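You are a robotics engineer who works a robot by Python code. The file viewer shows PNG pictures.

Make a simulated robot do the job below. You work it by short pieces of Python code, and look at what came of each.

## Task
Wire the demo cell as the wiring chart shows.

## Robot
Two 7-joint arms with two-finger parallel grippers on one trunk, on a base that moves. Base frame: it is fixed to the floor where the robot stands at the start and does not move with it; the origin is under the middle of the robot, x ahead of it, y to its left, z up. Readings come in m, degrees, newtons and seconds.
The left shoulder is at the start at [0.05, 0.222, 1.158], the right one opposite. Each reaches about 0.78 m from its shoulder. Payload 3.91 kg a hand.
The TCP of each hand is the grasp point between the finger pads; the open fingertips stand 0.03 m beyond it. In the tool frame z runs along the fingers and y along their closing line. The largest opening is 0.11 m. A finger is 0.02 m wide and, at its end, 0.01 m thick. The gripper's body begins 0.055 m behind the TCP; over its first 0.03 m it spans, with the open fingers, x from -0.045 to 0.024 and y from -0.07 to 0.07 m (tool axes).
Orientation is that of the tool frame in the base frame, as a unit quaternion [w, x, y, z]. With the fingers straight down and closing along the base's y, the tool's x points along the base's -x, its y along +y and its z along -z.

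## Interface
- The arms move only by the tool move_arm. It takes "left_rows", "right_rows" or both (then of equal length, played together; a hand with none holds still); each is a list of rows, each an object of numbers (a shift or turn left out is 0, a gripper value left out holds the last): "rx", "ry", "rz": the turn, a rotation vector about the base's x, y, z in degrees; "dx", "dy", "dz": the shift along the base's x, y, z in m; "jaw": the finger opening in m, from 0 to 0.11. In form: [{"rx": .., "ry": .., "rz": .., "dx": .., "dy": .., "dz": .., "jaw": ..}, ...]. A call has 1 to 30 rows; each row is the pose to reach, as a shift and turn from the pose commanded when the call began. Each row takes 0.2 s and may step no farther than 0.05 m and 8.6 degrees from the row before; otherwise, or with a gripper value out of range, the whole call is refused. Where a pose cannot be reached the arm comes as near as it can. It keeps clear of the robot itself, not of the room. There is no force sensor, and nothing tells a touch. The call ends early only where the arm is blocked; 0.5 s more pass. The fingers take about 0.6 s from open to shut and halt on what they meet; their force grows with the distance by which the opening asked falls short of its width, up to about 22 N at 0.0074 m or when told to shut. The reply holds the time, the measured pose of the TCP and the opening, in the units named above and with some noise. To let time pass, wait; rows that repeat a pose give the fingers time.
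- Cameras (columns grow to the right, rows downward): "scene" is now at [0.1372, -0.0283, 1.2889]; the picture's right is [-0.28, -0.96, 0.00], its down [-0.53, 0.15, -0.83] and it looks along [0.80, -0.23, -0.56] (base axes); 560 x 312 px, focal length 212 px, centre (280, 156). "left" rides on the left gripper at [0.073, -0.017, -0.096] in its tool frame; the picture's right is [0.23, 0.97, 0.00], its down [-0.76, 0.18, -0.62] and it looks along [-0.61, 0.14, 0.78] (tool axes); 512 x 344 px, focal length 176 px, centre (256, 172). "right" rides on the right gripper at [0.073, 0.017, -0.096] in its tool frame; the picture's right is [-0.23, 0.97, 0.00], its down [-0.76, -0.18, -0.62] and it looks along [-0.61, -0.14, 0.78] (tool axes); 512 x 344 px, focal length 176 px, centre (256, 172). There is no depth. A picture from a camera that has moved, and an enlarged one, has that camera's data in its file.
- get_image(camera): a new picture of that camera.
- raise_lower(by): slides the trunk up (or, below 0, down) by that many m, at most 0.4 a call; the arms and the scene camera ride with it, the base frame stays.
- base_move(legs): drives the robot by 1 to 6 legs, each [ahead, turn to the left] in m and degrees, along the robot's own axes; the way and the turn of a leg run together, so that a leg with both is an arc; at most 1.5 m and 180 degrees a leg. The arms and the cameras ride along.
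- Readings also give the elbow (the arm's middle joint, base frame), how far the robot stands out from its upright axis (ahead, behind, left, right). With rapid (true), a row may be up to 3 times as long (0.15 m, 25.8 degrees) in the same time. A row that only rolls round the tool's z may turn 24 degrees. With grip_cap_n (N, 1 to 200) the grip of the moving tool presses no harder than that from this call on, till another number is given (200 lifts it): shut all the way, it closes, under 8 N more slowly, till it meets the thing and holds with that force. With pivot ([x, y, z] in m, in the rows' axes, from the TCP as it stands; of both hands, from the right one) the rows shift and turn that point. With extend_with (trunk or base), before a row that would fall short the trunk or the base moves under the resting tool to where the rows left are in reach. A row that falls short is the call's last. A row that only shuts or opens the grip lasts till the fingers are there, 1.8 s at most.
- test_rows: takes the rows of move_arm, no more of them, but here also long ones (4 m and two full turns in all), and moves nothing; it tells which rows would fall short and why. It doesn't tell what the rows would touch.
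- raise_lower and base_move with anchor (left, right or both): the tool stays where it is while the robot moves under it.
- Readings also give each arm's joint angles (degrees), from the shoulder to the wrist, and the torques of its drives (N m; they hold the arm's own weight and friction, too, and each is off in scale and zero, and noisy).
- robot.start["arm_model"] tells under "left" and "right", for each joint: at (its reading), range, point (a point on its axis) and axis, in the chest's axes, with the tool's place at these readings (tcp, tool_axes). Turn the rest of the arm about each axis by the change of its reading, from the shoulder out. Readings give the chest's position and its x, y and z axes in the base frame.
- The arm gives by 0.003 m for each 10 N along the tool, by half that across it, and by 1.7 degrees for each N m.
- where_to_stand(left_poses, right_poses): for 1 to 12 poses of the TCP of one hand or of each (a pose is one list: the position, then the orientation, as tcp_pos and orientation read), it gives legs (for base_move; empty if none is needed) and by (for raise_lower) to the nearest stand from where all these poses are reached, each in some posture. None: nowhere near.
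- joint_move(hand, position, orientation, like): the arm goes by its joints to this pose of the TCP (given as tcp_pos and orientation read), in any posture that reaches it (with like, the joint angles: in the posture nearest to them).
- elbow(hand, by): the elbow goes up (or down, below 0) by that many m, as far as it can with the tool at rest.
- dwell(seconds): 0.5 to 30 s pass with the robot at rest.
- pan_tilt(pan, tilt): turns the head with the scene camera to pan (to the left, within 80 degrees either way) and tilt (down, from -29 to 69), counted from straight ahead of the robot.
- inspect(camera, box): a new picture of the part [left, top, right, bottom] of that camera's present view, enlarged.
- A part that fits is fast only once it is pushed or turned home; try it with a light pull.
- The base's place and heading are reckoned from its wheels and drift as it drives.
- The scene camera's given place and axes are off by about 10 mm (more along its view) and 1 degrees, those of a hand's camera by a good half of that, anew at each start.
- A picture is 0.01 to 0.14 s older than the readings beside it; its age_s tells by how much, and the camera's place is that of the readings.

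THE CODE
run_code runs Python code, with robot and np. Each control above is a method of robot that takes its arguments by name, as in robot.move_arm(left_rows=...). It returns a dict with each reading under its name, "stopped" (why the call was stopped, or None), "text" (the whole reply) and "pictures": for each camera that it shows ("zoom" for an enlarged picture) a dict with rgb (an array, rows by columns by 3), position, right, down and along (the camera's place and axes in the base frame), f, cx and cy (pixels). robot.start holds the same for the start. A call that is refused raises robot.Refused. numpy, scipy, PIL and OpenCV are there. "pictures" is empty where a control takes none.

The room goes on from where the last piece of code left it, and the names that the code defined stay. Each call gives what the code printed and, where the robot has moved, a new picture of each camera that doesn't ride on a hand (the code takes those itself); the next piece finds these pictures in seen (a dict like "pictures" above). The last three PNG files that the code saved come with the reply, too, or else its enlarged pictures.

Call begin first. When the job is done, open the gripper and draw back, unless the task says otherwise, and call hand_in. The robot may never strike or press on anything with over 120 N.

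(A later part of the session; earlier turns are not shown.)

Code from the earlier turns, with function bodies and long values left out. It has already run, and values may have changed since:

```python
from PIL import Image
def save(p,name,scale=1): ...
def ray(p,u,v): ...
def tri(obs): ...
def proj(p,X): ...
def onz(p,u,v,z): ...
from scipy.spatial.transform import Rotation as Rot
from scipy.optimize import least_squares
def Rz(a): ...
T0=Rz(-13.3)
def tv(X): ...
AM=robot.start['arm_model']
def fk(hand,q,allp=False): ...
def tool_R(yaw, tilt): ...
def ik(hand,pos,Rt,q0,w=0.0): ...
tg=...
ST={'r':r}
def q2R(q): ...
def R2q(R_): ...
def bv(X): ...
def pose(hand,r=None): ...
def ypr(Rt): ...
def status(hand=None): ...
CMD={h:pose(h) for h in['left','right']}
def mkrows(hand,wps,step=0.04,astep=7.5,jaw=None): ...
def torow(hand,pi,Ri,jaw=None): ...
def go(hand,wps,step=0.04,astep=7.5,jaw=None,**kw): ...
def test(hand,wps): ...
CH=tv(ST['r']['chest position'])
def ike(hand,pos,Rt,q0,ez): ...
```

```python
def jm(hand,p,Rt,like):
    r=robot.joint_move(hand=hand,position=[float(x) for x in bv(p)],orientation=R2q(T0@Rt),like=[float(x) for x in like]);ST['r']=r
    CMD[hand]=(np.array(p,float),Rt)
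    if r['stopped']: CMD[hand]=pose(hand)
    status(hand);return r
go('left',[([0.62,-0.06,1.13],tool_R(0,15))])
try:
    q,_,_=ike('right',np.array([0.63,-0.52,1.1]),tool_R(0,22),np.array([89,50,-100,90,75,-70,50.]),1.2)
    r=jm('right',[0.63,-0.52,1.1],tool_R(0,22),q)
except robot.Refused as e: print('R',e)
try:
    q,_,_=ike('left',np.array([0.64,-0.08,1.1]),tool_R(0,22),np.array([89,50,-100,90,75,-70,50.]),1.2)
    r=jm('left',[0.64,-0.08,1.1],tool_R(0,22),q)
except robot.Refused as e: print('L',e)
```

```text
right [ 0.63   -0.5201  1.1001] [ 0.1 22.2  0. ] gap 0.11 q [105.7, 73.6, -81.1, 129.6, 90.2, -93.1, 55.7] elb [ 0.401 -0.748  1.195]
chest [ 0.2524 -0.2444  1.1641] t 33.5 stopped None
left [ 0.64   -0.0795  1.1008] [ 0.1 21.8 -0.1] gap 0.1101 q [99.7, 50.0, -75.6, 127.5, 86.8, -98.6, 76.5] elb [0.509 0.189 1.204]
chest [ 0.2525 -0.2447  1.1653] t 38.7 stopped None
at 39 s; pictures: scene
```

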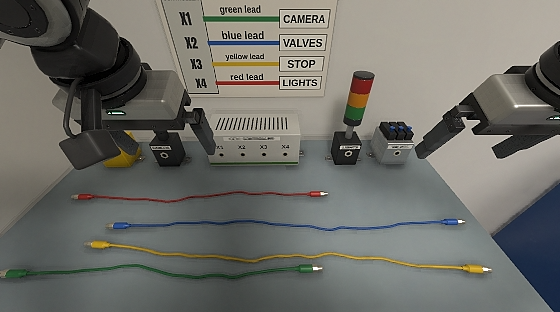

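```python
def T(p):
    return dict(rgb=p['rgb'],position=tv(p['position']),right=tv(p['right']),down=tv(p['down']),along=tv(p['along']),f=p['f'],cx=p['cx'],cy=p['cy'])
CAL={'left':np.zeros(6),'right':np.zeros(6),'scene':np.zeros(6)}
def corr(p,c):
    M=np.array([p['right'],p['down'],p['along']]).T
    U,_,Vt=np.linalg.svd(M);M=U@Vt
    M2=M@Rot.from_rotvec(c[:3]).as_matrix()
    q=dict(p);q.update(position=p['position']+M@c[3:6],right=M2[:,0],down=M2[:,1],along=M2[:,2],raw=p);return q
def pic(cam):
    r=robot.get_image(camera=cam)
    if 'left_tcp_pos' in r: ST['r']=r
    p=T(r['pictures'][cam]);p['cam']=cam
    return corr(p,CAL[cam])
def zoom(cam,u,v,k=6):
    W,H=(560,312) if cam=='scene' else (512,344)
    w,h=W/k,H/k;l=min(max(u-w/2,0),W-w);t=min(max(v-h/2,0),H-h)
    r=robot.inspect(camera=cam,box=[float(l),float(t),float(l+w),float(t+h)])
    p=T(r['pictures']['zoom']);p['cam']=cam
    return corr(p,CAL[cam])
go('left',[([0.76,-0.12,0.98],tool_R(0,25))])
go('right',[([0.76,-0.5,0.98],tool_R(0,25))])
status()
pl_=pic('left');pr_=pic('right')
save(pl_,'a.png',2);save(pr_,'b.png',2)
u,v=proj(pl_,[0.865,-0.14,0.895]);print(u,v)
z=zoom('left',u,v);save(z,'c.png',2);print({k:v for k,v in z.items() if k not in('rgb','raw')},z['rgb'].shape)
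print(robot.get_image(camera='left').keys())
```

```text
left [ 0.759  -0.121   0.9819] [ 0.2 25.   0.2] gap 0.1101 q [85.1, 36.5, -86.1, 104.8, 63.1, -82.9, 69.3] elb [0.552 0.138 1.145]
right [ 0.7611 -0.4987  0.9796] [ 0.1 24.8 -0. ] gap 0.11 q [87.8, 56.9, -89.7, 106.9, 68.9, -73.3, 52.8] elb [ 0.481 -0.706  1.156]
chest [ 0.2524 -0.2447  1.1653] t 41.9 stopped None
233.5053980914352 146.76393269652098
{'position': array([ 0.6527, -0.1387,  1.0379]), 'right': array([-0.2087,  0.9735, -0.0939]), 'down': array([0.4277, 0.1772, 0.8864]), 'along': array([ 0.8795,  0.1448, -0.4533]), 'f': 1052.5, 'cx': 390.9, 'cy': 323.4, 'cam': 'left'} (344, 512, 3)
dict_keys(['stopped', 'text', 'taken', 'pictures'])
at 42 s; pictures: scene, a.png, b.png, c.png
```

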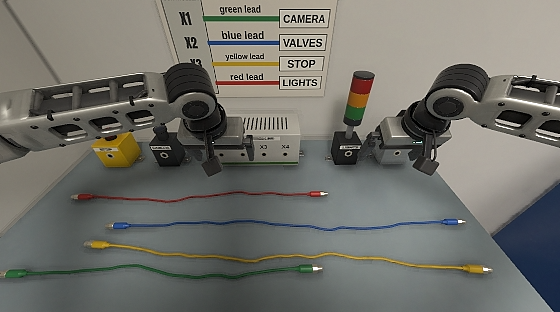

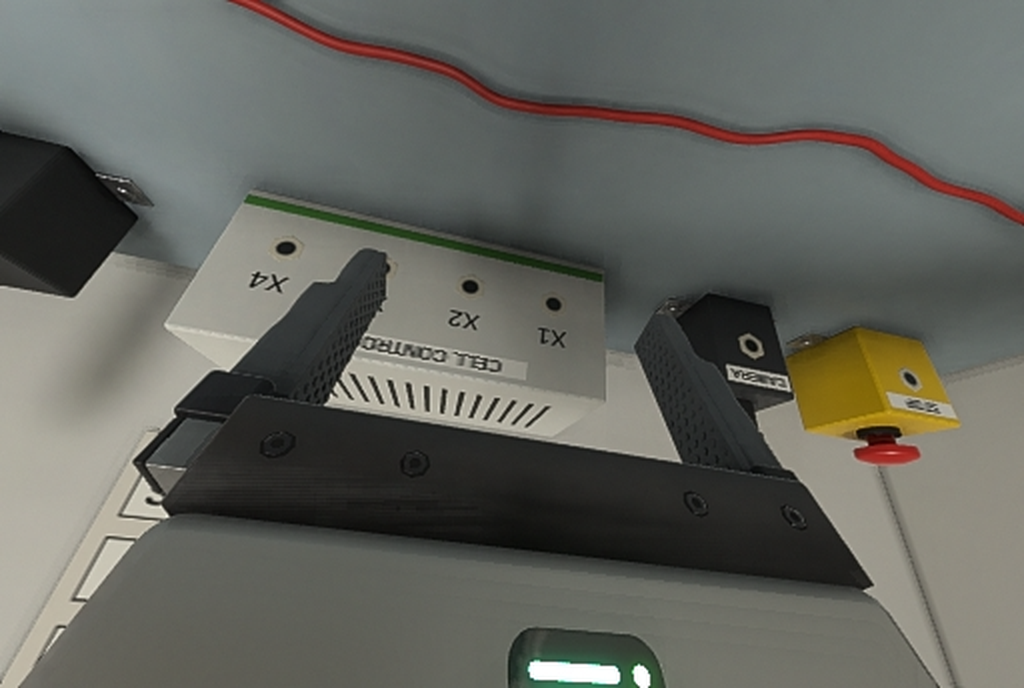

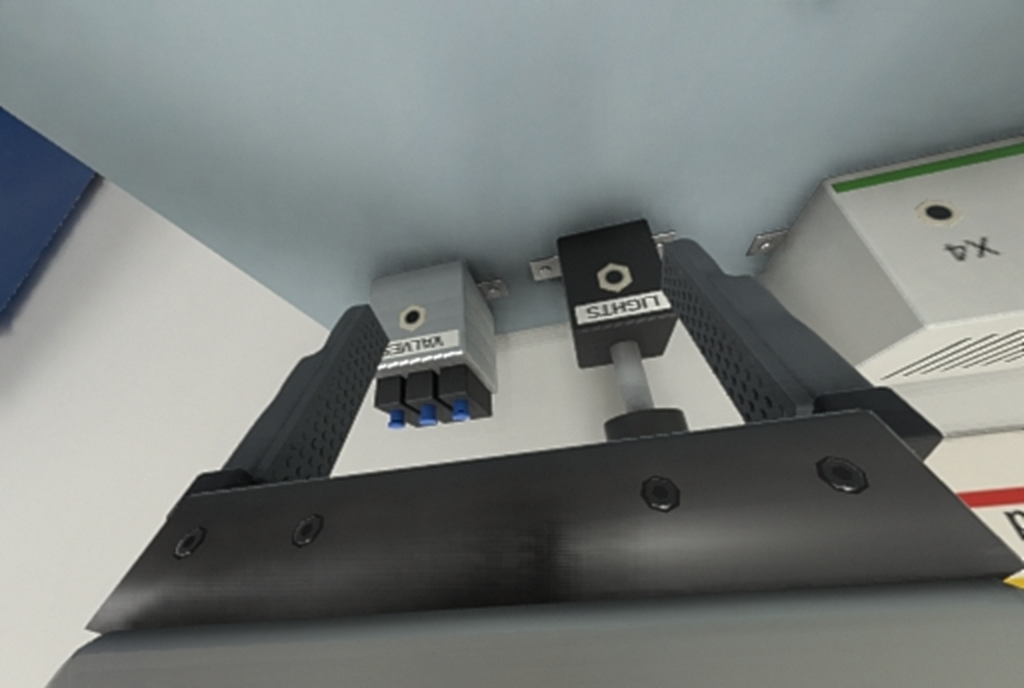

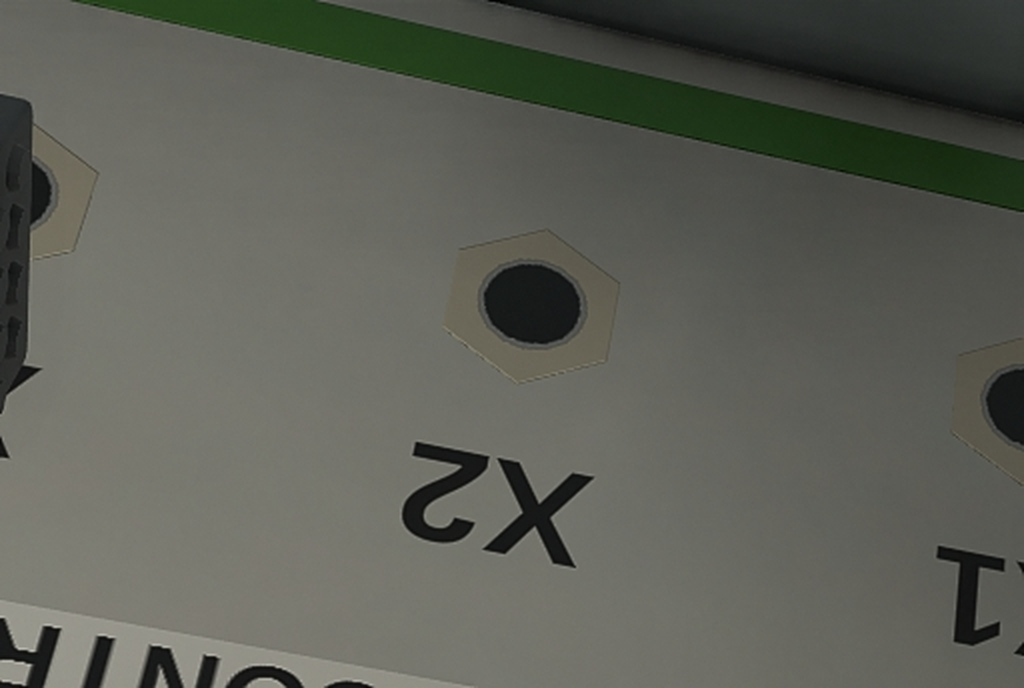

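```python
import cv2
SK={'X1':[0.865,-0.082,0.893],'X2':[0.865,-0.142,0.893],'X3':[0.865,-0.202,0.893],'X4':[0.865,-0.262,0.893],'CAM':[0.86,0.087,0.893],'STOP':[0.855,0.235,0.893],'LIGHT':[0.865,-0.44,0.893],'VALVE':[0.865,-0.576,0.893]}
SK={k:np.array(v) for k,v in SK.items()}
def find_hole(z,X,maxd=110):
    g=cv2.GaussianBlur(cv2.cvtColor(z['rgb'],cv2.COLOR_RGB2GRAY),(0,0),1.0).astype(float)
    u0,v0=proj(z,X)
    ring=np.array([proj(z,X+0.0058*np.array([0,np.cos(a),np.sin(a)])) for a in np.linspace(0,2*np.pi,24,endpoint=False)],np.float32)
    A0=cv2.contourArea(ring);best=None
    for th in range(20,130,8):
        n,lab,st,cen=cv2.connectedComponentsWithStats((g<th).astype(np.uint8))
        for i in range(1,n):
            a=st[i,4]
            if not 0.55*A0<a<1.6*A0 or np.hypot(*(cen[i]-[u0,v0]))>maxd: continue
            cs,_=cv2.findContours((lab==i).astype(np.uint8),cv2.RETR_EXTERNAL,cv2.CHAIN_APPROX_NONE);c=cs[0]
            if len(c)<10: continue
            (ex,ey),(ea,eb),an=cv2.fitEllipse(c)
            P=c[:,0,:]-[ex,ey];ca,sa=np.cos(np.radians(an)),np.sin(np.radians(an))
            rr=np.hypot((P@[ca,sa])/(ea/2),(P@[-sa,ca])/(eb/2));res=rr.std()
            if res<0.035 and a>0.9*np.pi*ea*eb/4 and (best is None or res<best[0]): best=(res,ex+0.5,ey+0.5,a/A0)
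    return best
OBS=[]
def observe(hand,names,tag=None):
    p=pic(hand);out=[]
    for k in names:
        if (SK[k]-p['position'])@p['along']<0.05: continue
        u,v=proj(p,SK[k])
        if not(12<u<500 and 12<v<235): continue
        z=zoom(hand,u,v);b=find_hole(z,SK[k])
        if b:
            raw={a:b_ for a,b_ in z['raw'].items() if a!='rgb'}
            OBS.append(dict(hand=hand,k=k,p=raw,u=b[1],v=b[2],tag=tag));out.append((k,np.round(np.array(b[1:3])-proj(z,SK[k]),1).tolist()))
    return out
def toolR(yaw,tilt,roll=0): return Rz(yaw)@Rot.from_euler('x',roll,degrees=True).as_matrix()@tool_R(0,tilt)
go('right',[([0.68,-0.58,1.03],tool_R(0,25))])
posesL=[([0.76,-0.12,0.98],0,25,0),([0.79,-0.17,0.935],0,22,0),([0.77,-0.22,0.96],-25,15,0),([0.76,-0.16,0.96],25,30,0),([0.74,-0.10,1.02],-10,8,15),([0.78,-0.05,0.95],0,35,-15),([0.79,0.05,0.935],0,22,0),([0.76,0.05,0.98],25,18,10),([0.76,0.1,0.96],-20,30,-10),([0.79,0.18,0.935],0,22,0)]
import time;t0=time.time()
for i,(p,y,t,ro) in enumerate(posesL):
    go('left',[(p,toolR(y,t,ro))]);ST['r']=robot.dwell(seconds=0.5)
    print(i,observe('left',['X1','X2','X3','X4','CAM','STOP','LIGHT'],('L',i)),tv(ST['r']['left_elbow']).round(2))
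print(time.time()-t0)
```

```text
0 [('X1', [26.3, -8.1]), ('X2', [17.8, -12.2]), ('X4', [0.9, -20.3]), ('CAM', [4.2, 3.5]), ('STOP', [8.0, 18.2])] [0.55 0.14 1.15]
pose err [-0.0018 -0.0019  0.0016] time: 44.7
left_tcp_pos: [0.7275, -0.3486, 0.9366]
left_orientation: [0.191, 0.113, 0.975, -0.021]
left_finger_gap: 0.1101
left_joint angles: [81.7, 24.4, -88.9, 89.5, 62.0, -79.0, 67.8]
left_joint torques: [13.34, 0.83, 5.42, 1.53, -0.19, 0.03, 0.03]
left_elbow: [0.5812, -0.0544, 1.1281]
right_tcp_
1 [('X2', [37.2, -13.1]), ('X3', [25.3, -19.3]), ('CAM', [23.4, 5.2])] [0.58 0.08 1.13]
2 [('X1', [27.4, -9.5]), ('X3', [4.2, -11.0]), ('X4', [-2.5, -11.9])] [0.59 0.05 1.14]
3 [('X1', [50.4, 2.9]), ('X2', [48.8, -2.4]), ('X4', [38.1, -19.8])] [0.58 0.07 1.14]
4 [('X1', [11.7, -16.0]), ('X2', [5.8, -17.2]), ('CAM', [-4.3, 1.6]), ('STOP', [3.5, 13.9])] [0.57 0.11 1.18]
5 [('X1', [24.5, -11.4]), ('X2', [13.5, -19.8]), ('X3', [3.9, -28.2]), ('X4', [-4.2, -35.7])] [0.49 0.21 1.12]
6 [('X1', [-6.9, -34.4]), ('X2', [-23.0, -42.0]), ('CAM', [-18.0, -12.8]), ('STOP', [-1.0, 9.2])] [0.48 0.22 1.13]
7 [('X1', [32.4, -54.7]), ('CAM', [5.5, -22.1]), ('STOP', [10.8, -1.0])] [0.51 0.2  1.16]
8 [('X2', [-17.4, -20.6]), ('X3', [-18.1, -21.5]), ('X4', [-18.1, -22.2]), ('CAM', [-34.7, -9.6]), ('STOP', [-25.0, 10.7]), ('LIGHT', [-17.4, -23.7])] [0.41 0.25 1.14]
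9 [('STOP', [-10.9, 4.6])] [0.44 0.24 1.14]
59.55954647064209
at 61 s; pictures: scene, 122_zoom.png, 126_zoom.png, 127_zoom.png
```

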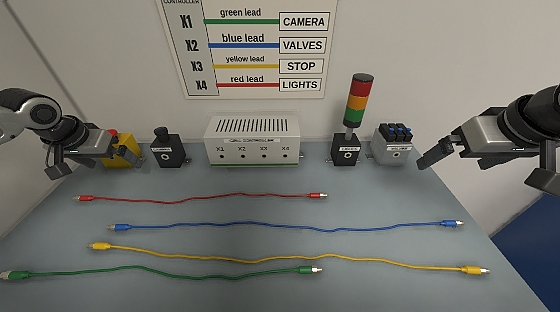

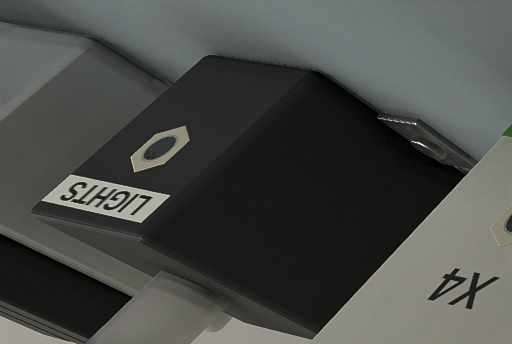

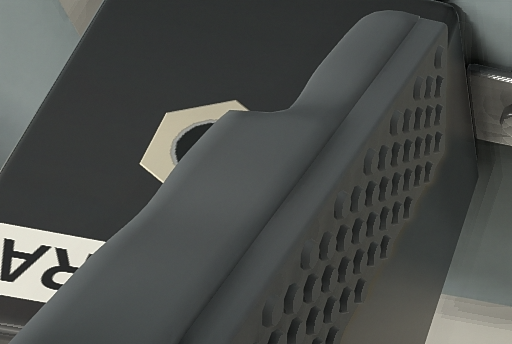

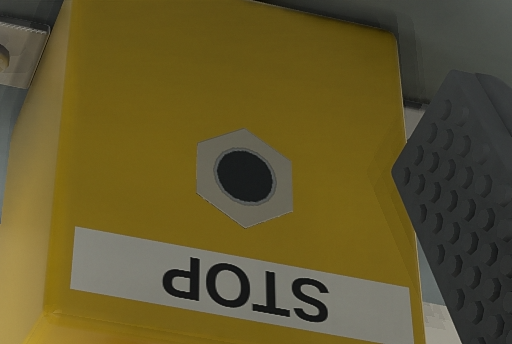

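```python
go('left',[([0.70,0.10,1.02],tool_R(0,22))])
posesR=[([0.76,-0.5,0.98],0,25,0),([0.79,-0.55,0.935],0,22,0),([0.76,-0.55,0.96],25,15,0),([0.75,-0.48,0.96],-25,30,0),([0.79,-0.44,0.935],0,22,0),([0.73,-0.38,1.01],10,10,-15),([0.77,-0.33,0.95],0,35,15),([0.76,-0.3,0.97],-20,20,-10),([0.79,-0.23,0.935],0,22,0),([0.76,-0.24,0.96],25,28,10)]
for i,(p,y,t,ro) in enumerate(posesR):
    go('right',[(p,toolR(y,t,ro))]);ST['r']=robot.dwell(seconds=0.5)
    print(i,observe('right',['X1','X2','X3','X4','VALVE','LIGHT'],('R',i)),pose('right')[0]-CMD['right'][0])
go('right',[([0.72,-0.40,1.02],tool_R(0,22))])
def bundle(obs):
    ks=sorted({o['k'] for o in obs})
    def f(x):
        c={'left':x[:6],'right':x[6:12]};P={k:x[12+3*i:15+3*i] for i,k in enumerate(ks)};r=[]
        for o in obs:
            p=corr(o['p'],c[o['hand']]);d=np.linalg.norm(P[o['k']]-p['position'])
            r+=list((np.array(proj(p,P[o['k']]))-[o['u'],o['v']])*d/p['f']*1000)
        return np.r_[r,x[:3]/0.03*0.3,x[3:6]/0.01*0.3,x[6:9]/0.03*0.3,x[9:12]/0.01*0.3]
    s=least_squares(f,np.r_[CAL['left'],CAL['right'],np.concatenate([SK[k] for k in ks])],loss='soft_l1',f_scale=0.7)
    return s,ks
s,ks=bundle(OBS)
print(np.degrees(s.x[:3]),s.x[3:6]*1000,np.degrees(s.x[6:9]),s.x[9:12]*1000)
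for i,k in enumerate(ks): print(k,s.x[12+3*i:15+3*i])
for o,r_ in zip(OBS,s.fun[:2*len(OBS)].reshape(-1,2)): print(o['tag'],o['k'],r_.round(2),end='; ')
```

```text
0 [('VALVE', [-42.5, -2.2]), ('LIGHT', [10.9, -14.5])] [ 0.002   0.0001 -0.0005]
1 [('VALVE', [-46.9, 2.9])] [ 0.0006 -0.0004  0.0005]
2 [('X1', [-42.3, -10.0]), ('X2', [95.4, 0.3]), ('X3', [84.8, -0.3]), ('VALVE', [-37.4, -8.2]), ('LIGHT', [24.6, -4.3])] [ 0.0011 -0.0009 -0.0006]
3 [('VALVE', [-37.6, 12.1])] [-0.0004 -0.     -0.0003]
4 [('LIGHT', [-16.6, -2.2])] [ 0.0003 -0.0013  0.0004]
5 [('X2', [94.9, -7.1]), ('VALVE', [-44.8, -24.0]), ('LIGHT', [-14.8, -20.4])] [ 0.0012 -0.0024 -0.0012]
6 [('X2', [90.7, -49.9]), ('X3', [55.0, -33.7]), ('X4', [24.2, -19.9]), ('VALVE', [-91.1, 32.6])] [-0.0003 -0.0004  0.0002]
7 [('X3', [51.1, -35.5]), ('LIGHT', [-34.8, -6.9])] [-0.0002  0.     -0.0019]
8 [('X1', [100.8, -29.3]), ('X3', [8.0, -12.5]), ('X4', [-22.1, -7.3]), ('VALVE', [-108.6, 8.1]), ('LIGHT', [-82.2, 3.4])] [-0.0001  0.      0.0002]
9 [('X1', [47.1, -19.8]), ('X2', [31.5, -18.3]), ('X3', [11.4, -16.6]), ('X4', [-12.3, -13.9])] [ 0.0004  0.0002 -0.0008]
[ 0.3542  0.1288 -0.7968] [-5.2086 -1.9718 -3.2954] [-0.7475 -0.1324 -0.3727] [-1.0817 -5.1638  8.861 ]
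CAM [0.848  0.0752 0.895 ]
LIGHT [ 0.8551 -0.4435  0.8944]
STOP [0.847  0.2252 0.8948]
VALVE [ 0.8573 -0.5836  0.8943]
X1 [ 0.8517 -0.084   0.8938]
X2 [ 0.8511 -0.1435  0.8949]
X3 [ 0.8518 -0.2036  0.8947]
X4 [ 0.8527 -0.2634  0.8947]
('L', 0) X1 [ 0.31 -0.41]; ('L', 0) X2 [ 1.02 -0.11]; ('L', 0) X4 [ 1.1  -0.54]; ('L', 0) CAM [ 0.97 -0.15]; ('L', 0) STOP [-0.04  0.26]; ('L', 1) X2 [-0.53  1.07]; ('L', 1) X3 [-0.68  0.86]; ('L', 1) CAM [-1.17  1.62]; ('L', 2) X1 [-0.07 -0.22]; ('L', 2) X3 [ 0.78 -0.1 ]; ('L', 2) X4 [0.59 0.22]; ('L', 3) X1 [-1.26 -0.37]; ('L', 3) X2 [-0.15  0.28]; ('L', 3) X4 [-0.18 -0.49]; ('L', 4) X1 [ 0.16 -0.29]; ('L', 4) X2 [ 0.73 -0.53]; ('L', 4) CAM [-0.03 -0.67]; ('L', 4) STOP [-0.89  0.03]; ('L', 5) X1 [-0.23 -0.22]; ('L', 5) X2 [-0.26  0.24]; ('L', 5) X3 [-0.4  -0.03]; ('L', 5) X4 [-0.5  0.2]; ('L', 6) X1 [0.74 0.03]; ('L', 6) X2 [-0.8   0.11]; ('L', 6) CAM [ 0.2  -0.01]; ('L', 6) STOP [0.91 0.51]; ('L', 7) X1 [0.08 0.25]; ('L', 7) CAM [-0.    0.25]; ('L', 7) STOP [0.16 1.15]; ('L', 8) X2 [0.25 0.03]; ('L', 8) X3 [ 0.04 -0.22]; ('L', 8) X4 [0.08 0.09]; ('L', 8) CAM [-0.22 -0.57]; ('L', 8) STOP [-0.11 -0.66]; ('L', 8) LIGHT [0.09 0.18]; ('L', 9) STOP [ 0.03 -1.06]; ('R', 0) VALVE [-0.77 -0.1 ]; ('R', 0) LIGHT [-0.46 -0.11]; ('R', 1) VALVE [0.3  0.92]; ('R', 2) X1 [69.34  3.5 ]; ('R', 2) X2 [-0.39 -1.15]; ('R', 2) X3 [-0.23 -1.31]; ('R', 2) VALVE [-0.05 -0.21]; ('R', 2) LIGHT [ 0.08 -0.56]; ('R', 3) VALVE [ 0.34 -0.36]; ('R', 4) LIGHT [ 0.27 -0.03]; ('R', 5) X2 [-0.92  0.04]; ('R', 5) VALVE [0.74 1.02]; ('R', 5) LIGHT [0.39 0.38]; ('R', 6) X2 [ 0.98 -0.22]; ('R', 6) X3 [ 0.03 -0.13]; ('R', 6) X4 [-0.23  0.23]; ('R', 6) VALVE [-0.42  0.29]; ('R', 7) X3 [0.14 1.71]; ('R', 7) LIGHT [0.32 0.59]; ('R', 8) X1 [-1.25  0.1 ]; ('R', 8) X3 [ 0.02 -0.12]; ('R',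 8) X4 [-0.27  0.06]; ('R', 8) VALVE [-0.   -0.33]; ('R', 8) LIGHT [-0.76 -0.24]; ('R', 9) X1 [-0.86 -0.32]; ('R', 9) X2 [ 0.75 -0.06]; ('R', 9) X3 [ 0.64 -0.13]; ('R', 9) X4 [0.49 0.07];
at 81 s; pictures: scene, 201_zoom.png, 202_zoom.png, 203_zoom.png
```

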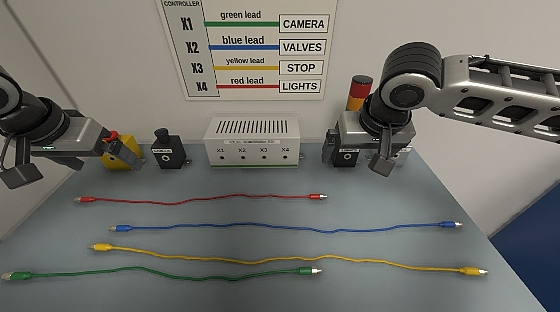

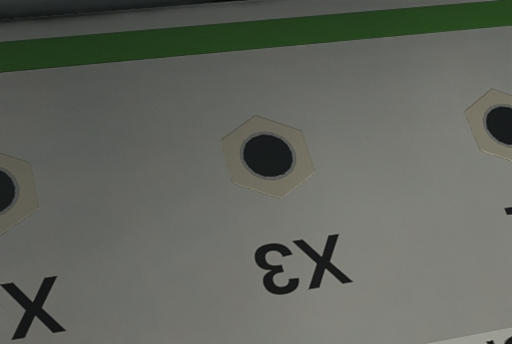

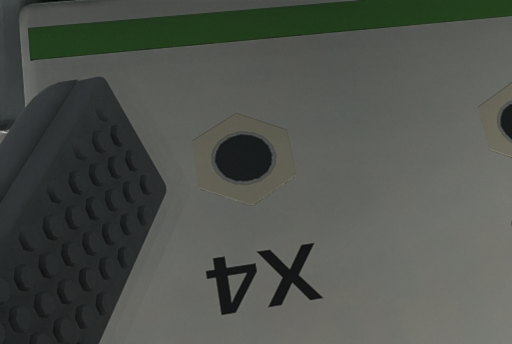

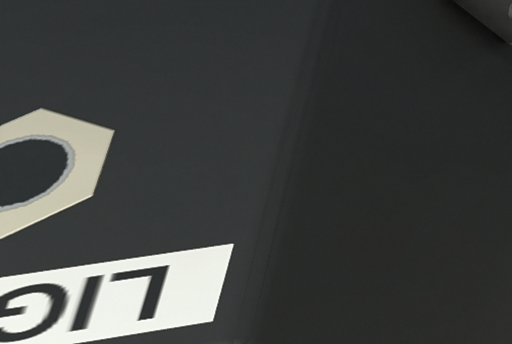

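```python
OBS=[o for o in OBS if not(o['tag']==('R',2) and o['k']=='X1')]
s,ks=bundle(OBS)
CAL['left']=s.x[:6].copy();CAL['right']=s.x[6:12].copy()
for i,k in enumerate(ks): SK[k]=s.x[12+3*i:15+3*i].copy()
print(CAL,SK)
p=pic('right');u,v=proj(p,SK['LIGHT'])
for i in range(8):
    z=zoom('right',u,v);b=find_hole(z,SK['LIGHT'])
    print(z['position']*1000,z['along'],np.round(b,2),np.round(proj(z,SK['LIGHT']),1))
    if i>3:
        r=robot.dwell(seconds=0.5);print('   ',pose('right',r)[0]*1000,r['chest position'],r['right_orientation'])
```

```text
{'left': array([ 0.0062,  0.0028, -0.0139, -0.0052, -0.0018, -0.0036]), 'right': array([-0.0111, -0.0043, -0.0075, -0.0005, -0.0046,  0.0089]), 'scene': array([0., 0., 0., 0., 0., 0.])} {'X1': array([ 0.8511, -0.084 ,  0.8945]), 'X2': array([ 0.8515, -0.1437,  0.8947]), 'X3': array([ 0.8521, -0.2036,  0.8946]), 'X4': array([ 0.8527, -0.2634,  0.8949]), 'CAM': array([0.8478, 0.0753, 0.8952]), 'STOP': array([0.8467, 0.2253, 0.8951]), 'LIGHT': array([ 0.8552, -0.4434,  0.8945]), 'VALVE': array([ 0.8569, -0.5834,  0.8948])}
[ 621.4852 -385.2224 1074.2535] [ 0.8604 -0.1444 -0.4887] [  0.01 258.56 172.99   1.23] [256.1 171.9]
[ 621.4852 -385.2224 1074.2535] [ 0.8604 -0.1444 -0.4887] [  0.01 258.53 173.01   1.18] [256.1 171.9]
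[ 621.4852 -385.2224 1074.2535] [ 0.8604 -0.1444 -0.4887] [  0.01 258.53 173.03   1.17] [256.1 171.9]
[ 621.4852 -385.2224 1074.2535] [ 0.8604 -0.1444 -0.4887] [  0.01 258.53 173.01   1.15] [256.1 171.9]
[ 621.4852 -385.2224 1074.2535] [ 0.8604 -0.1444 -0.4887] [  0.01 258.55 173.01   1.15] [256.1 171.9]
    [ 720.1949 -400.2546 1020.8   ] [0.1901, -0.2958, 1.1751] [0.19, 0.114, 0.975, -0.02]
[ 621.5613 -384.6955 1074.3518] [ 0.8603 -0.144  -0.489 ] [  0.01 254.63 171.92   1.23] [254.1 172. ]
    [ 720.2692 -400.1343 1020.8   ] [0.1901, -0.2958, 1.1751] [0.191, 0.113, 0.975, -0.02]
[ 621.6604 -384.6686 1074.3526] [ 0.8605 -0.1436 -0.4888] [  0.01 253.89 171.98   1.16] [253.4 171.7]
    [ 720.1719 -400.1573 1020.8   ] [0.1901, -0.2958, 1.1751] [0.191, 0.113, 0.975, -0.02]
[ 621.0786 -384.4015 1073.5513] [ 0.8604 -0.1435 -0.489 ] [  0.01 253.76 172.1    1.25] [253.3 175.5]
    [ 720.1719 -400.1573 1020.8   ] [0.1901, -0.2958, 1.1751] [0.191, 0.113, 0.975, -0.02]
at 83 s; pictures: scene, 213_zoom.png, 215_zoom.png, 217_zoom.png
```

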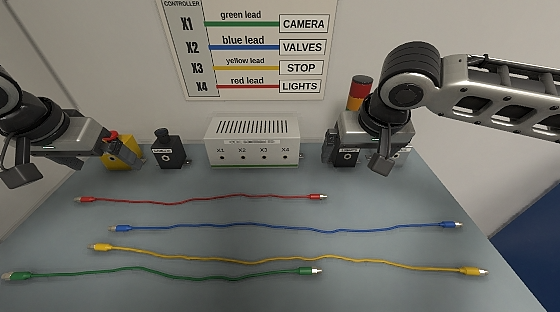

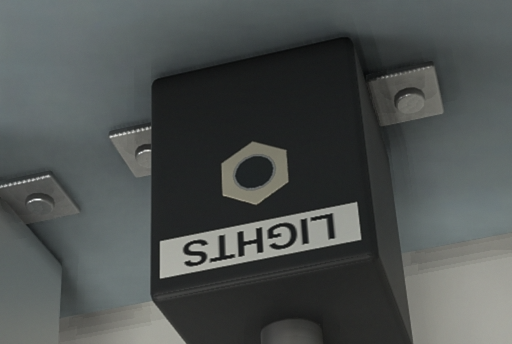

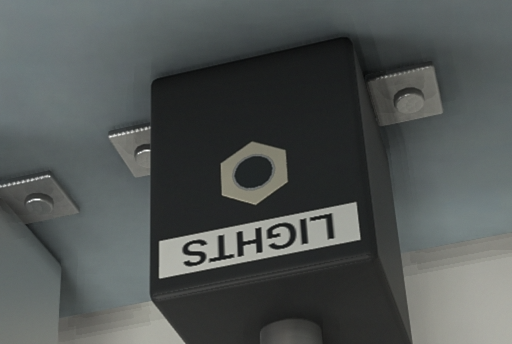

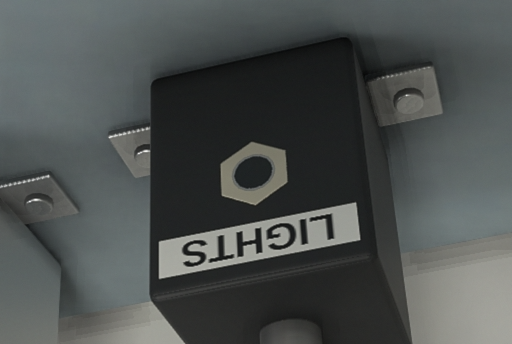

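```python
YAW0=0.72
def mosaic(ps,name,cols=2,scale=1.0,rot=False):
    ims=[(p['rgb'] if isinstance(p,dict) else p) for p in ps]
    if rot: ims=[i[::-1,::-1] for i in ims]
    H=max(i.shape[0] for i in ims);W=max(i.shape[1] for i in ims);rows=(len(ims)+cols-1)//cols
    M=np.zeros((rows*H,cols*W,3),np.uint8)
    for i,im in enumerate(ims): M[(i//cols)*H:(i//cols)*H+im.shape[0],(i%cols)*W:(i%cols)*W+im.shape[1]]=im
    if scale!=1: M=cv2.resize(M,None,fx=scale,fy=scale,interpolation=cv2.INTER_CUBIC)
    Image.fromarray(M).save(name)
def zat(cam,X,k=6,p=None):
    p=p or pic(cam);u,v=proj(p,X);return zoom(cam,u,v,k)
X=np.array([0.732,-0.338,0.858])
go('right',[([0.76,-0.34,0.94],tool_R(0,5))]);robot.dwell(seconds=0.5)
v1=zat('right',X,5)
go('right',[([0.73,-0.34,0.96],tool_R(-45,15)),([0.73,-0.34,0.93],tool_R(-90,22))]);ST['r']=robot.dwell(seconds=0.5)
v2=zat('right',X,5);f2=pic('right')
status('right')
save(v1,'a.png',2);save(v2,'b.png',2);save(f2,'c.png',2)
```

```text
right [ 0.7301 -0.3397  0.9308] [-90.2  21.9  -0.1] gap 0.11 q [79.4, 14.0, -88.0, 78.7, 70.6, -107.2, 153.5] elb [ 0.591 -0.519  1.124]
chest [ 0.252  -0.2447  1.175 ] t 88.4 stopped None
at 88 s; pictures: scene, a.png, b.png, c.png
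```

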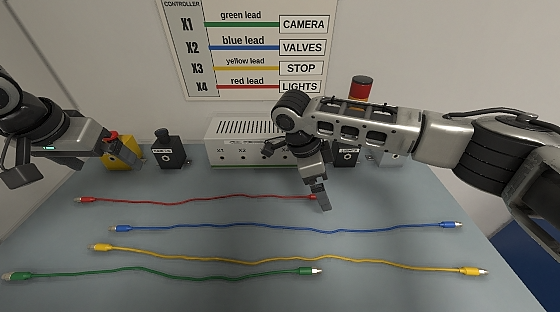

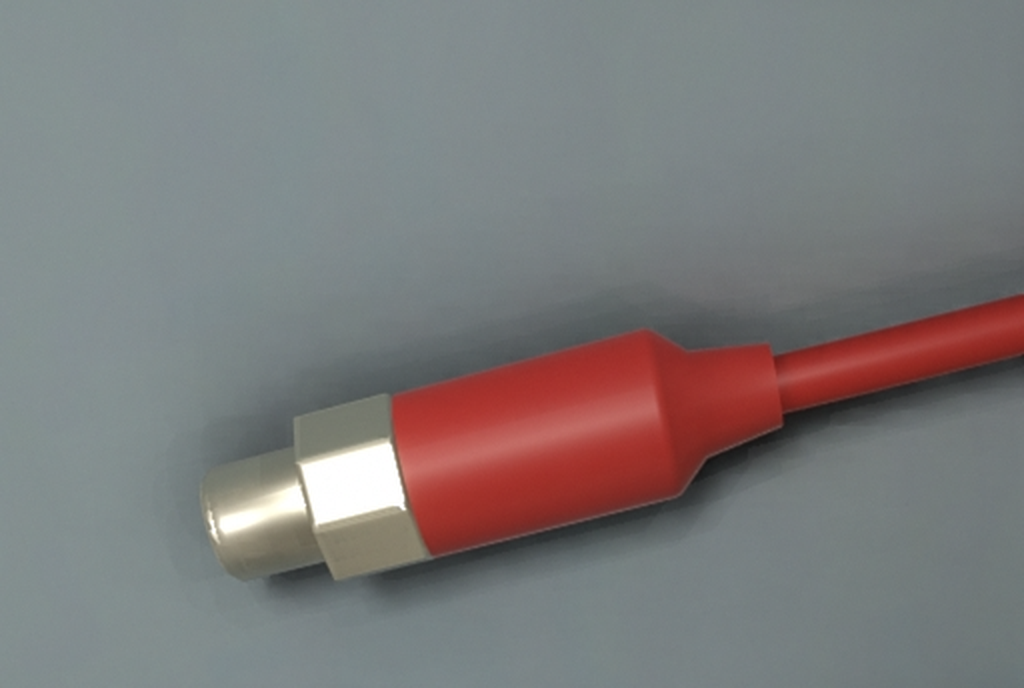

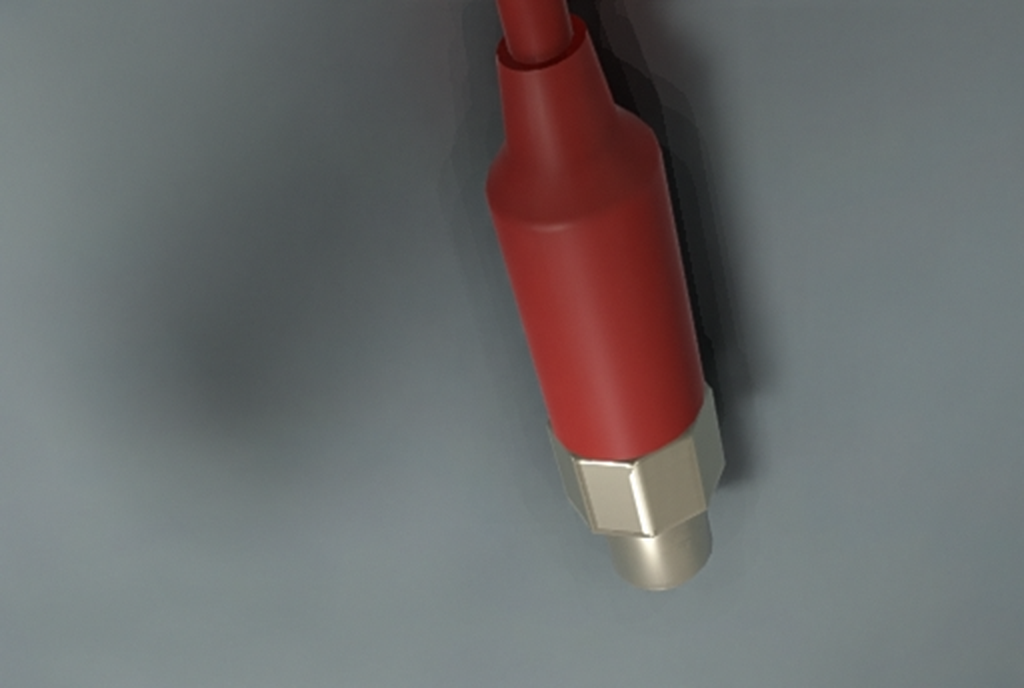

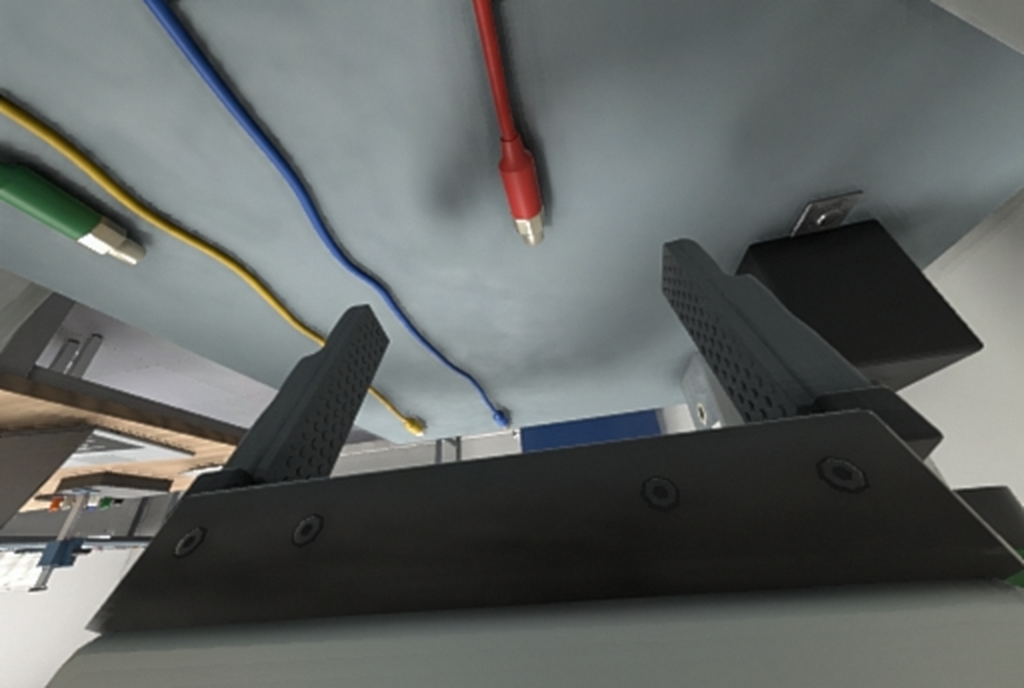

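```python
rear,e=tri([(v1,777/2,386/2),(v2,541/2,41/2)]);print(rear,e)
tip,e=tri([(v1,217/2,526/2),(v2,660/2,548/2)]);print(tip,e,np.linalg.norm(tip-rear))
zc=(rear[2]+tip[2])/2;ax=(tip-rear)/np.linalg.norm(tip-rear)
def sr(p,u,v):
    o,d=ray(p,u,v);n=np.cross(ax,d);n/=np.linalg.norm(n);rr=abs((o-tip)@n)
    A=np.array([ax,-d,n]).T;sol=np.linalg.solve(A,o-tip);return round(-sol[0]*1000,1),round(rr*1000,1)
for nm,(u,v) in dict(tipa=(212,469),tipb=(241,580),nutfa=(294,418),nutfb=(336,580),nutra=(391,395),nutrb=(433,556),boda=(648,329),bodb=(680,495),cona=(688,351),conb=(708,458),enda=(769,344),endb=(783,427),caba=(900,326),cabb=(912,381)).items(): print(nm,sr(v1,u/2,v/2))
print('table z via LIGHT box bottom')
print(onz(f2,875/2,220/2,0.85),onz(f2,750/2,247/2,0.85))
```

```text
[ 0.7405 -0.3159  0.8558] [array([ 1.9745, -5.4619]), array([5.7736, 2.8214])]
[ 0.741  -0.3681  0.8547] [array([ 1.197 , -6.2912]), array([5.0759, 2.5594])] 0.052250444388009146
tipa (np.float64(0.5), np.float64(3.7))
tipb (np.float64(0.3), np.float64(6.0))
nutfa (np.float64(9.2), np.float64(6.1))
nutfb (np.float64(9.1), np.float64(7.9))
nutra (np.float64(18.2), np.float64(6.0))
nutrb (np.float64(18.6), np.float64(7.8))
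boda (np.float64(41.6), np.float64(6.1))
bodb (np.float64(41.8), np.float64(7.6))
cona (np.float64(44.7), np.float64(3.6))
conb (np.float64(44.8), np.float64(5.1))
enda (np.float64(51.6), np.float64(2.6))
endb (np.float64(51.7), np.float64(4.1))
caba (np.float64(62.8), np.float64(1.5))
cabb (np.float64(63.2), np.float64(2.9))
table z via LIGHT box bottom
[ 0.9169 -0.411   0.85  ] [ 0.8564 -0.4132  0.85  ]
at 88 s; pictures: none, as the robot has not moved
```

```python
HUE={'r':0,'y':22,'g':70,'b':108}
def cmask(rgb,c):
    im=cv2.GaussianBlur(rgb,(0,0),0.8);hsv=cv2.cvtColor(im,cv2.COLOR_RGB2HSV).astype(int)
    dh=np.abs((hsv[...,0]-HUE[c]+90)%180-90)
    smin={'r':105,'y':135,'g':95,'b':115}[c]
    m=(dh<(10 if c in'ry' else 16))&(hsv[...,1]>smin)&(hsv[...,2]>18)
    m=cv2.morphologyEx(m.astype(np.uint8),cv2.MORPH_OPEN,np.ones((3,3),np.uint8))
    return m
def contour_pts(p,c,near=None,stride=3):
    m=cmask(p['rgb'],c);cs,_=cv2.findContours(m,cv2.RETR_EXTERNAL,cv2.CHAIN_APPROX_NONE)
    cs=[x[:,0,:] for x in cs if cv2.contourArea(x)>300]
    P=np.concatenate(cs).astype(float);H,W=m.shape
    P=P[(P[:,0]>1)&(P[:,0]<W-2)&(P[:,1]>1)&(P[:,1]<H-2)]
    return P[::stride]+0.5
PROF=np.array([0.0184,0.0417,0.0447,0.0517,0.0070,0.0044,0.0034])
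def sdf(s,r,pr):
    a,b,c,d,r1,r2,r3=pr
    V=np.array([[a,-r1],[a,r1],[b,r1],[c,r2],[d,r3],[d,-r3]])
    D=np.full(s.shape,1e9)
    for i in range(len(V)-1):
        e=V[i+1]-V[i];ws=s-V[i,0];wr=r-V[i,1];t=np.clip((ws*e[0]+wr*e[1])/(e@e),0,1)
        D=np.minimum(D,np.hypot(ws-t*e[0],wr-t*e[1]))
    ins=(s>a)&(s<d)&(r<np.interp(s,[a,b,c,d],[r1,r1,r2,r3]))
    return np.where(ins,-D,D)
def rays(p,P):
    d=p['along'][None]+np.outer((P[:,0]-p['cx'])/p['f'],p['right'])+np.outer((P[:,1]-p['cy'])/p['f'],p['down'])
    return p['position'],d/np.linalg.norm(d,axis=1)[:,None]
def axv(yaw,pitch): 
    y,t=np.radians([yaw,pitch]);return np.array([np.cos(y)*np.cos(t),np.sin(y)*np.cos(t),np.sin(t)])
def sil(p,P,tip,ax,pr=None,ret_s=False):
    pr=PROF if pr is None else pr
    o,d=rays(p,P);w=o-tip
    da=d@ax;dp=d-np.outer(da,ax);wp=w-(w@ax)*ax
    t0=-(dp@wp)/np.maximum((dp*dp).sum(1),1e-4)
    ts=t0[:,None]+np.linspace(-0.016,0.016,129)[None]
    s=-((w@ax)+ts*da[:,None]);r=np.linalg.norm(wp[None,None]+ts[...,None]*dp[:,None,:],axis=2)
    D=sdf(s,r,pr);j=D.argmin(1);i=np.arange(len(P))
    res=D[i,j]+0.5*t0/p['f']
    return (res,s[i,j]) if ret_s else res
def draw_plug(p,tip,ax,P=None,extra=[]):
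    im=p['rgb'].copy();n1=np.cross(ax,[0,0,1.]);n1/=np.linalg.norm(n1);n2=np.cross(ax,n1)
    a,b,c,d,r1,r2,r3=PROF
    for s_,r_ in[(0.0008,0.0049),(0.009,0.007),(a,r1),(b,r1),(d,r3)]:
        pts=np.array([proj(p,tip-s_*ax+r_*(np.cos(t)*n1+np.sin(t)*n2)) for t in np.linspace(0,2*np.pi,40)])
        cv2.polylines(im,[((pts-0.5)*16).astype(np.int32)],True,(0,255,255),1,cv2.LINE_AA,4)
    if P is not None:
        for u,v in P: im[int(v),int(u)]=(255,255,255)
    for X in extra:
        u,v=proj(p,X);cv2.drawMarker(im,(int(u),int(v)),(255,0,255),cv2.MARKER_CROSS,12,1)
    return im
views=[v1,v2]
X=np.array([0.741,-0.342,0.856])
for pp,y,t in [([0.74,-0.36,0.96],-90,5),([0.76,-0.38,0.94],-45,10),([0.77,-0.30,0.95],45,8)]:
    go('right',[(pp,tool_R(y,t))]);ST['r']=robot.dwell(seconds=0.5);views.append(zat('right',X,5))
status('right')
mosaic([draw_plug(v,tip,ax,contour_pts(v,'r')) for v in views],'a.png',cols=2)
```

```text
right [ 0.7692 -0.2996  0.9501] [44.9  8.  -0.1] gap 0.11 q [83.0, 20.8, -86.3, 80.1, 81.3, -82.3, 14.1] elb [ 0.582 -0.556  1.141]
chest [ 0.2521 -0.2445  1.1735] t 95.6 stopped None
at 96 s; pictures: scene, a.png
```

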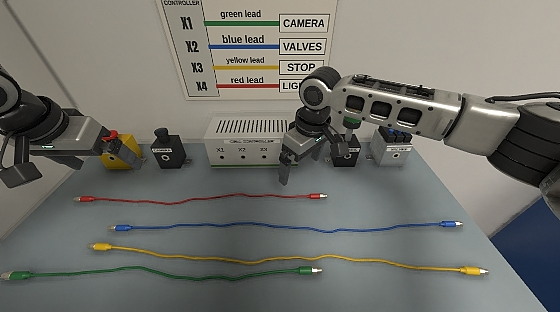

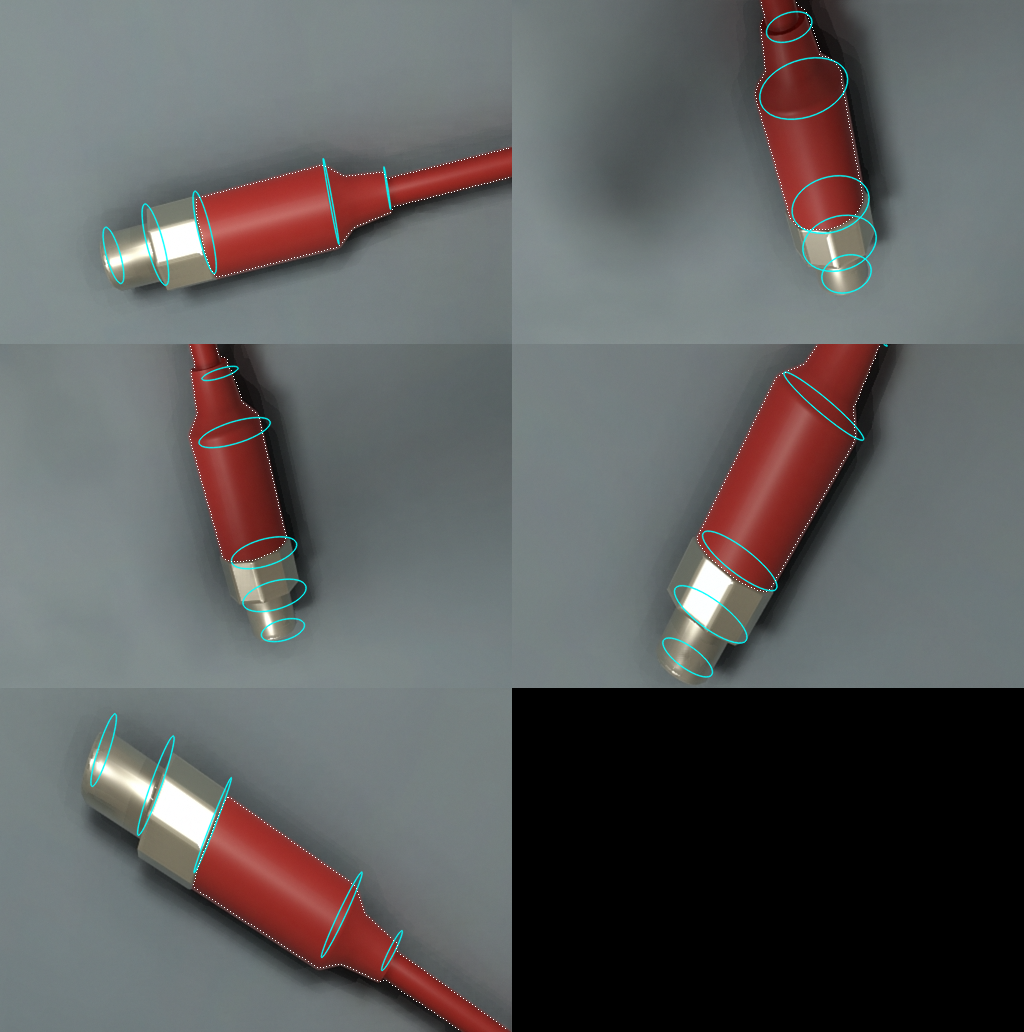

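```python
def selpts(p,c,tip,ax,tol=0.003,smax=0.0505,stride=4):
    P=contour_pts(p,c,stride=stride);res,s_=sil(p,P,tip,ax,ret_s=True)
    return P[(np.abs(res)<tol)&(s_<smax)]
PV=[(v['raw'],selpts(v,'r',tip,ax,stride=10)) for v in views]
ks=sorted(SK)
def fj(x):
    c={'left':x[:6],'right':x[6:12]};P={k:x[12+3*i:15+3*i] for i,k in enumerate(ks)};r=[]
    for o in OBS:
        p=corr(o['p'],c[o['hand']]);d=np.linalg.norm(P[o['k']]-p['position'])
        r+=list((np.array(proj(p,P[o['k']]))-[o['u'],o['v']])*d/p['f']*1000/0.5)
    y=x[36:];tp=y[:3];a=axv(y[3],y[4]);pr=np.r_[0.0184,y[5:11]]
    for i,(raw,Pp) in enumerate(PV):
        p=corr(raw,c['right']);off=y[11+3*i:14+3*i];p['position']=p['position']+off
        r+=list(sil(p,Pp,tp,a,pr)*1000/0.3)+list(off/0.0004)
    r+=[(y[7]-0.0517)/0.0005]
    return np.r_[r,x[:3]/0.02,x[3:6]/0.01,x[6:9]/0.02,x[9:12]/0.01]
x0=np.r_[CAL['left'],CAL['right'],np.concatenate([SK[k] for k in ks]),tip,-90,0,PROF[1:],np.zeros(15)]
t0=time.time()
s=least_squares(fj,x0,loss='soft_l1',f_scale=1.5,x_scale=np.r_[np.full(39,1e-3),1,1,np.full(21,1e-3)],diff_step=None,max_nfev=15)
print(time.time()-t0);x=s.x
print(np.degrees(x[:3]),x[3:6]*1000,np.degrees(x[6:9]),x[9:12]*1000)
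for i,k in enumerate(ks): print(k,x[12+3*i:15+3*i])
print(x[36:41],x[41:47]*1000,x[47:].reshape(-1,3)*1000, np.std(s.fun[:2*len(OBS)])*0.5)
```

```text
13.050357103347778
[ 0.42    0.1374 -0.8124] [-4.3523 -1.2599 -3.4885] [-0.7321 -0.3254 -0.3948] [ 0.8334 -5.0628  8.6685]
CAM [0.8479 0.0762 0.8953]
LIGHT [ 0.855  -0.4424  0.8946]
STOP [0.8468 0.226  0.8952]
VALVE [ 0.8564 -0.5822  0.8951]
X1 [ 0.851  -0.0833  0.8948]
X2 [ 0.8515 -0.1429  0.8949]
X3 [ 0.8521 -0.2027  0.8947]
X4 [ 0.8527 -0.2626  0.895 ]
[  0.7412  -0.3669   0.8565 -89.6064   0.3158] [41.5444 44.3324 51.7001  6.8465  4.4683  3.3648] [[-0.2313 -0.0819  0.0924]
 [-0.1566 -0.088   0.2102]
 [ 0.7101 -0.5399 -0.0429]
 [ 0.4012  0.8977 -0.1863]
 [-0.611   0.0757 -0.0694]] 0.5329509779800085
at 96 s; pictures: none, as the robot has not moved
```

```python
CAL['left']=x[:6].copy();CAL['right']=x[6:12].copy()
for i,k in enumerate(ks): SK[k]=x[12+3*i:15+3*i].copy()
PROF[1:]=x[41:47]
ZT=0.8497;ZA=0.8565;TILT=20
tipR=x[36:39].copy();yawR=x[39]
def settle(t=0.5):
    ST['r']=robot.dwell(seconds=t);return ST['r']
def servo(hand,p,Rt,n=3,tol=0.0004,**kw):
    p=np.array(p,float)
    go(hand,[(p,Rt)],**kw)
    for i in range(n):
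        pm,Rm=pose(hand);e=p-pm;er=Rot.from_matrix(Rt@Rm.T).as_rotvec()
        if np.linalg.norm(e)<tol and np.degrees(np.linalg.norm(er))<0.3: break
        if np.linalg.norm(e)>0.008: print('large error',e);break
        go(hand,[(CMD[hand][0]+e,Rot.from_rotvec(er*0.8).as_matrix()@CMD[hand][1])])
    return p-pose(hand)[0]
def rel(hand,d,step=0.04,**kw):
    return go(hand,[(CMD[hand][0]+np.array(d,float),CMD[hand][1])],step=step,**kw)
def jaw(hand,w,n=1,**kw):
    ST['r']=robot.move_arm(**{hand+'_rows':[{'jaw':w}]*n},**kw);return ST['r'][hand+'_finger_gap']
def grasp_pose(tip,yaw,tilt=None,clear=0.0015):
    tilt=TILT if tilt is None else tilt
    t=np.radians(tilt);p=tip-axv(yaw,0)*0.0385;p[2]=ZT+clear+0.03*np.cos(t)+0.01*np.sin(t)
    return p,tool_R(yaw,tilt)
def fit_table(p,c,tip,yaw,freez=False):
    x=np.r_[tip[:2],yaw,tip[2] if freez else ZA]
    for tol in (0.006,0.002,0.001):
        P=selpts(p,c,np.r_[x[:2],x[3]],axv(x[2],0),tol=tol,stride=5)
        def f(y): return np.r_[sil(p,P,np.r_[y[:2],y[3]],axv(y[2],0))*1000,(y[3]-ZA)*(100 if freez else 30000)]
        s=least_squares(f,x,loss='soft_l1',f_scale=0.25,x_scale=[1e-3,1e-3,1,1e-3],max_nfev=25);x=s.x
    return np.r_[x[:2],x[3]],x[2],float(np.sqrt(np.mean(s.fun[:-1]**2))),P
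gp,gR_=grasp_pose(tipR,yawR)
go('right',[([0.745,-0.32,0.95],tool_R(-30,15)),(gp+[0,0,0.05],gR_)],jaw=0.04)
print(servo('right',gp+[0,0,0.02],gR_));settle()
z=zat('right',tipR-0.028*axv(yawR,0),4);t_,y_,e_,P=fit_table(z,'r',tipR,yawR);print(t_,y_,e_,len(P))
status('right')
Image.fromarray(draw_plug(z,t_,axv(y_,0),P)).resize((1024,688)).save('a.png');save(pic('right'),'b.png',2)
```

```text
[-0.0004  0.     -0.0012]
[ 0.7407 -0.368   0.8565] -90.17608226718522 0.16515680828373214 64
right [ 0.7413 -0.3284  0.904 ] [-89.4  20.1  -0.1] gap 0.0398 q [75.9, 11.6, -86.3, 73.7, 66.8, -104.5, 150.4] elb [ 0.586 -0.507  1.1  ]
chest [ 0.2522 -0.2434  1.1743] t 102.5 stopped None
at 103 s; pictures: scene, a.png, b.png
```

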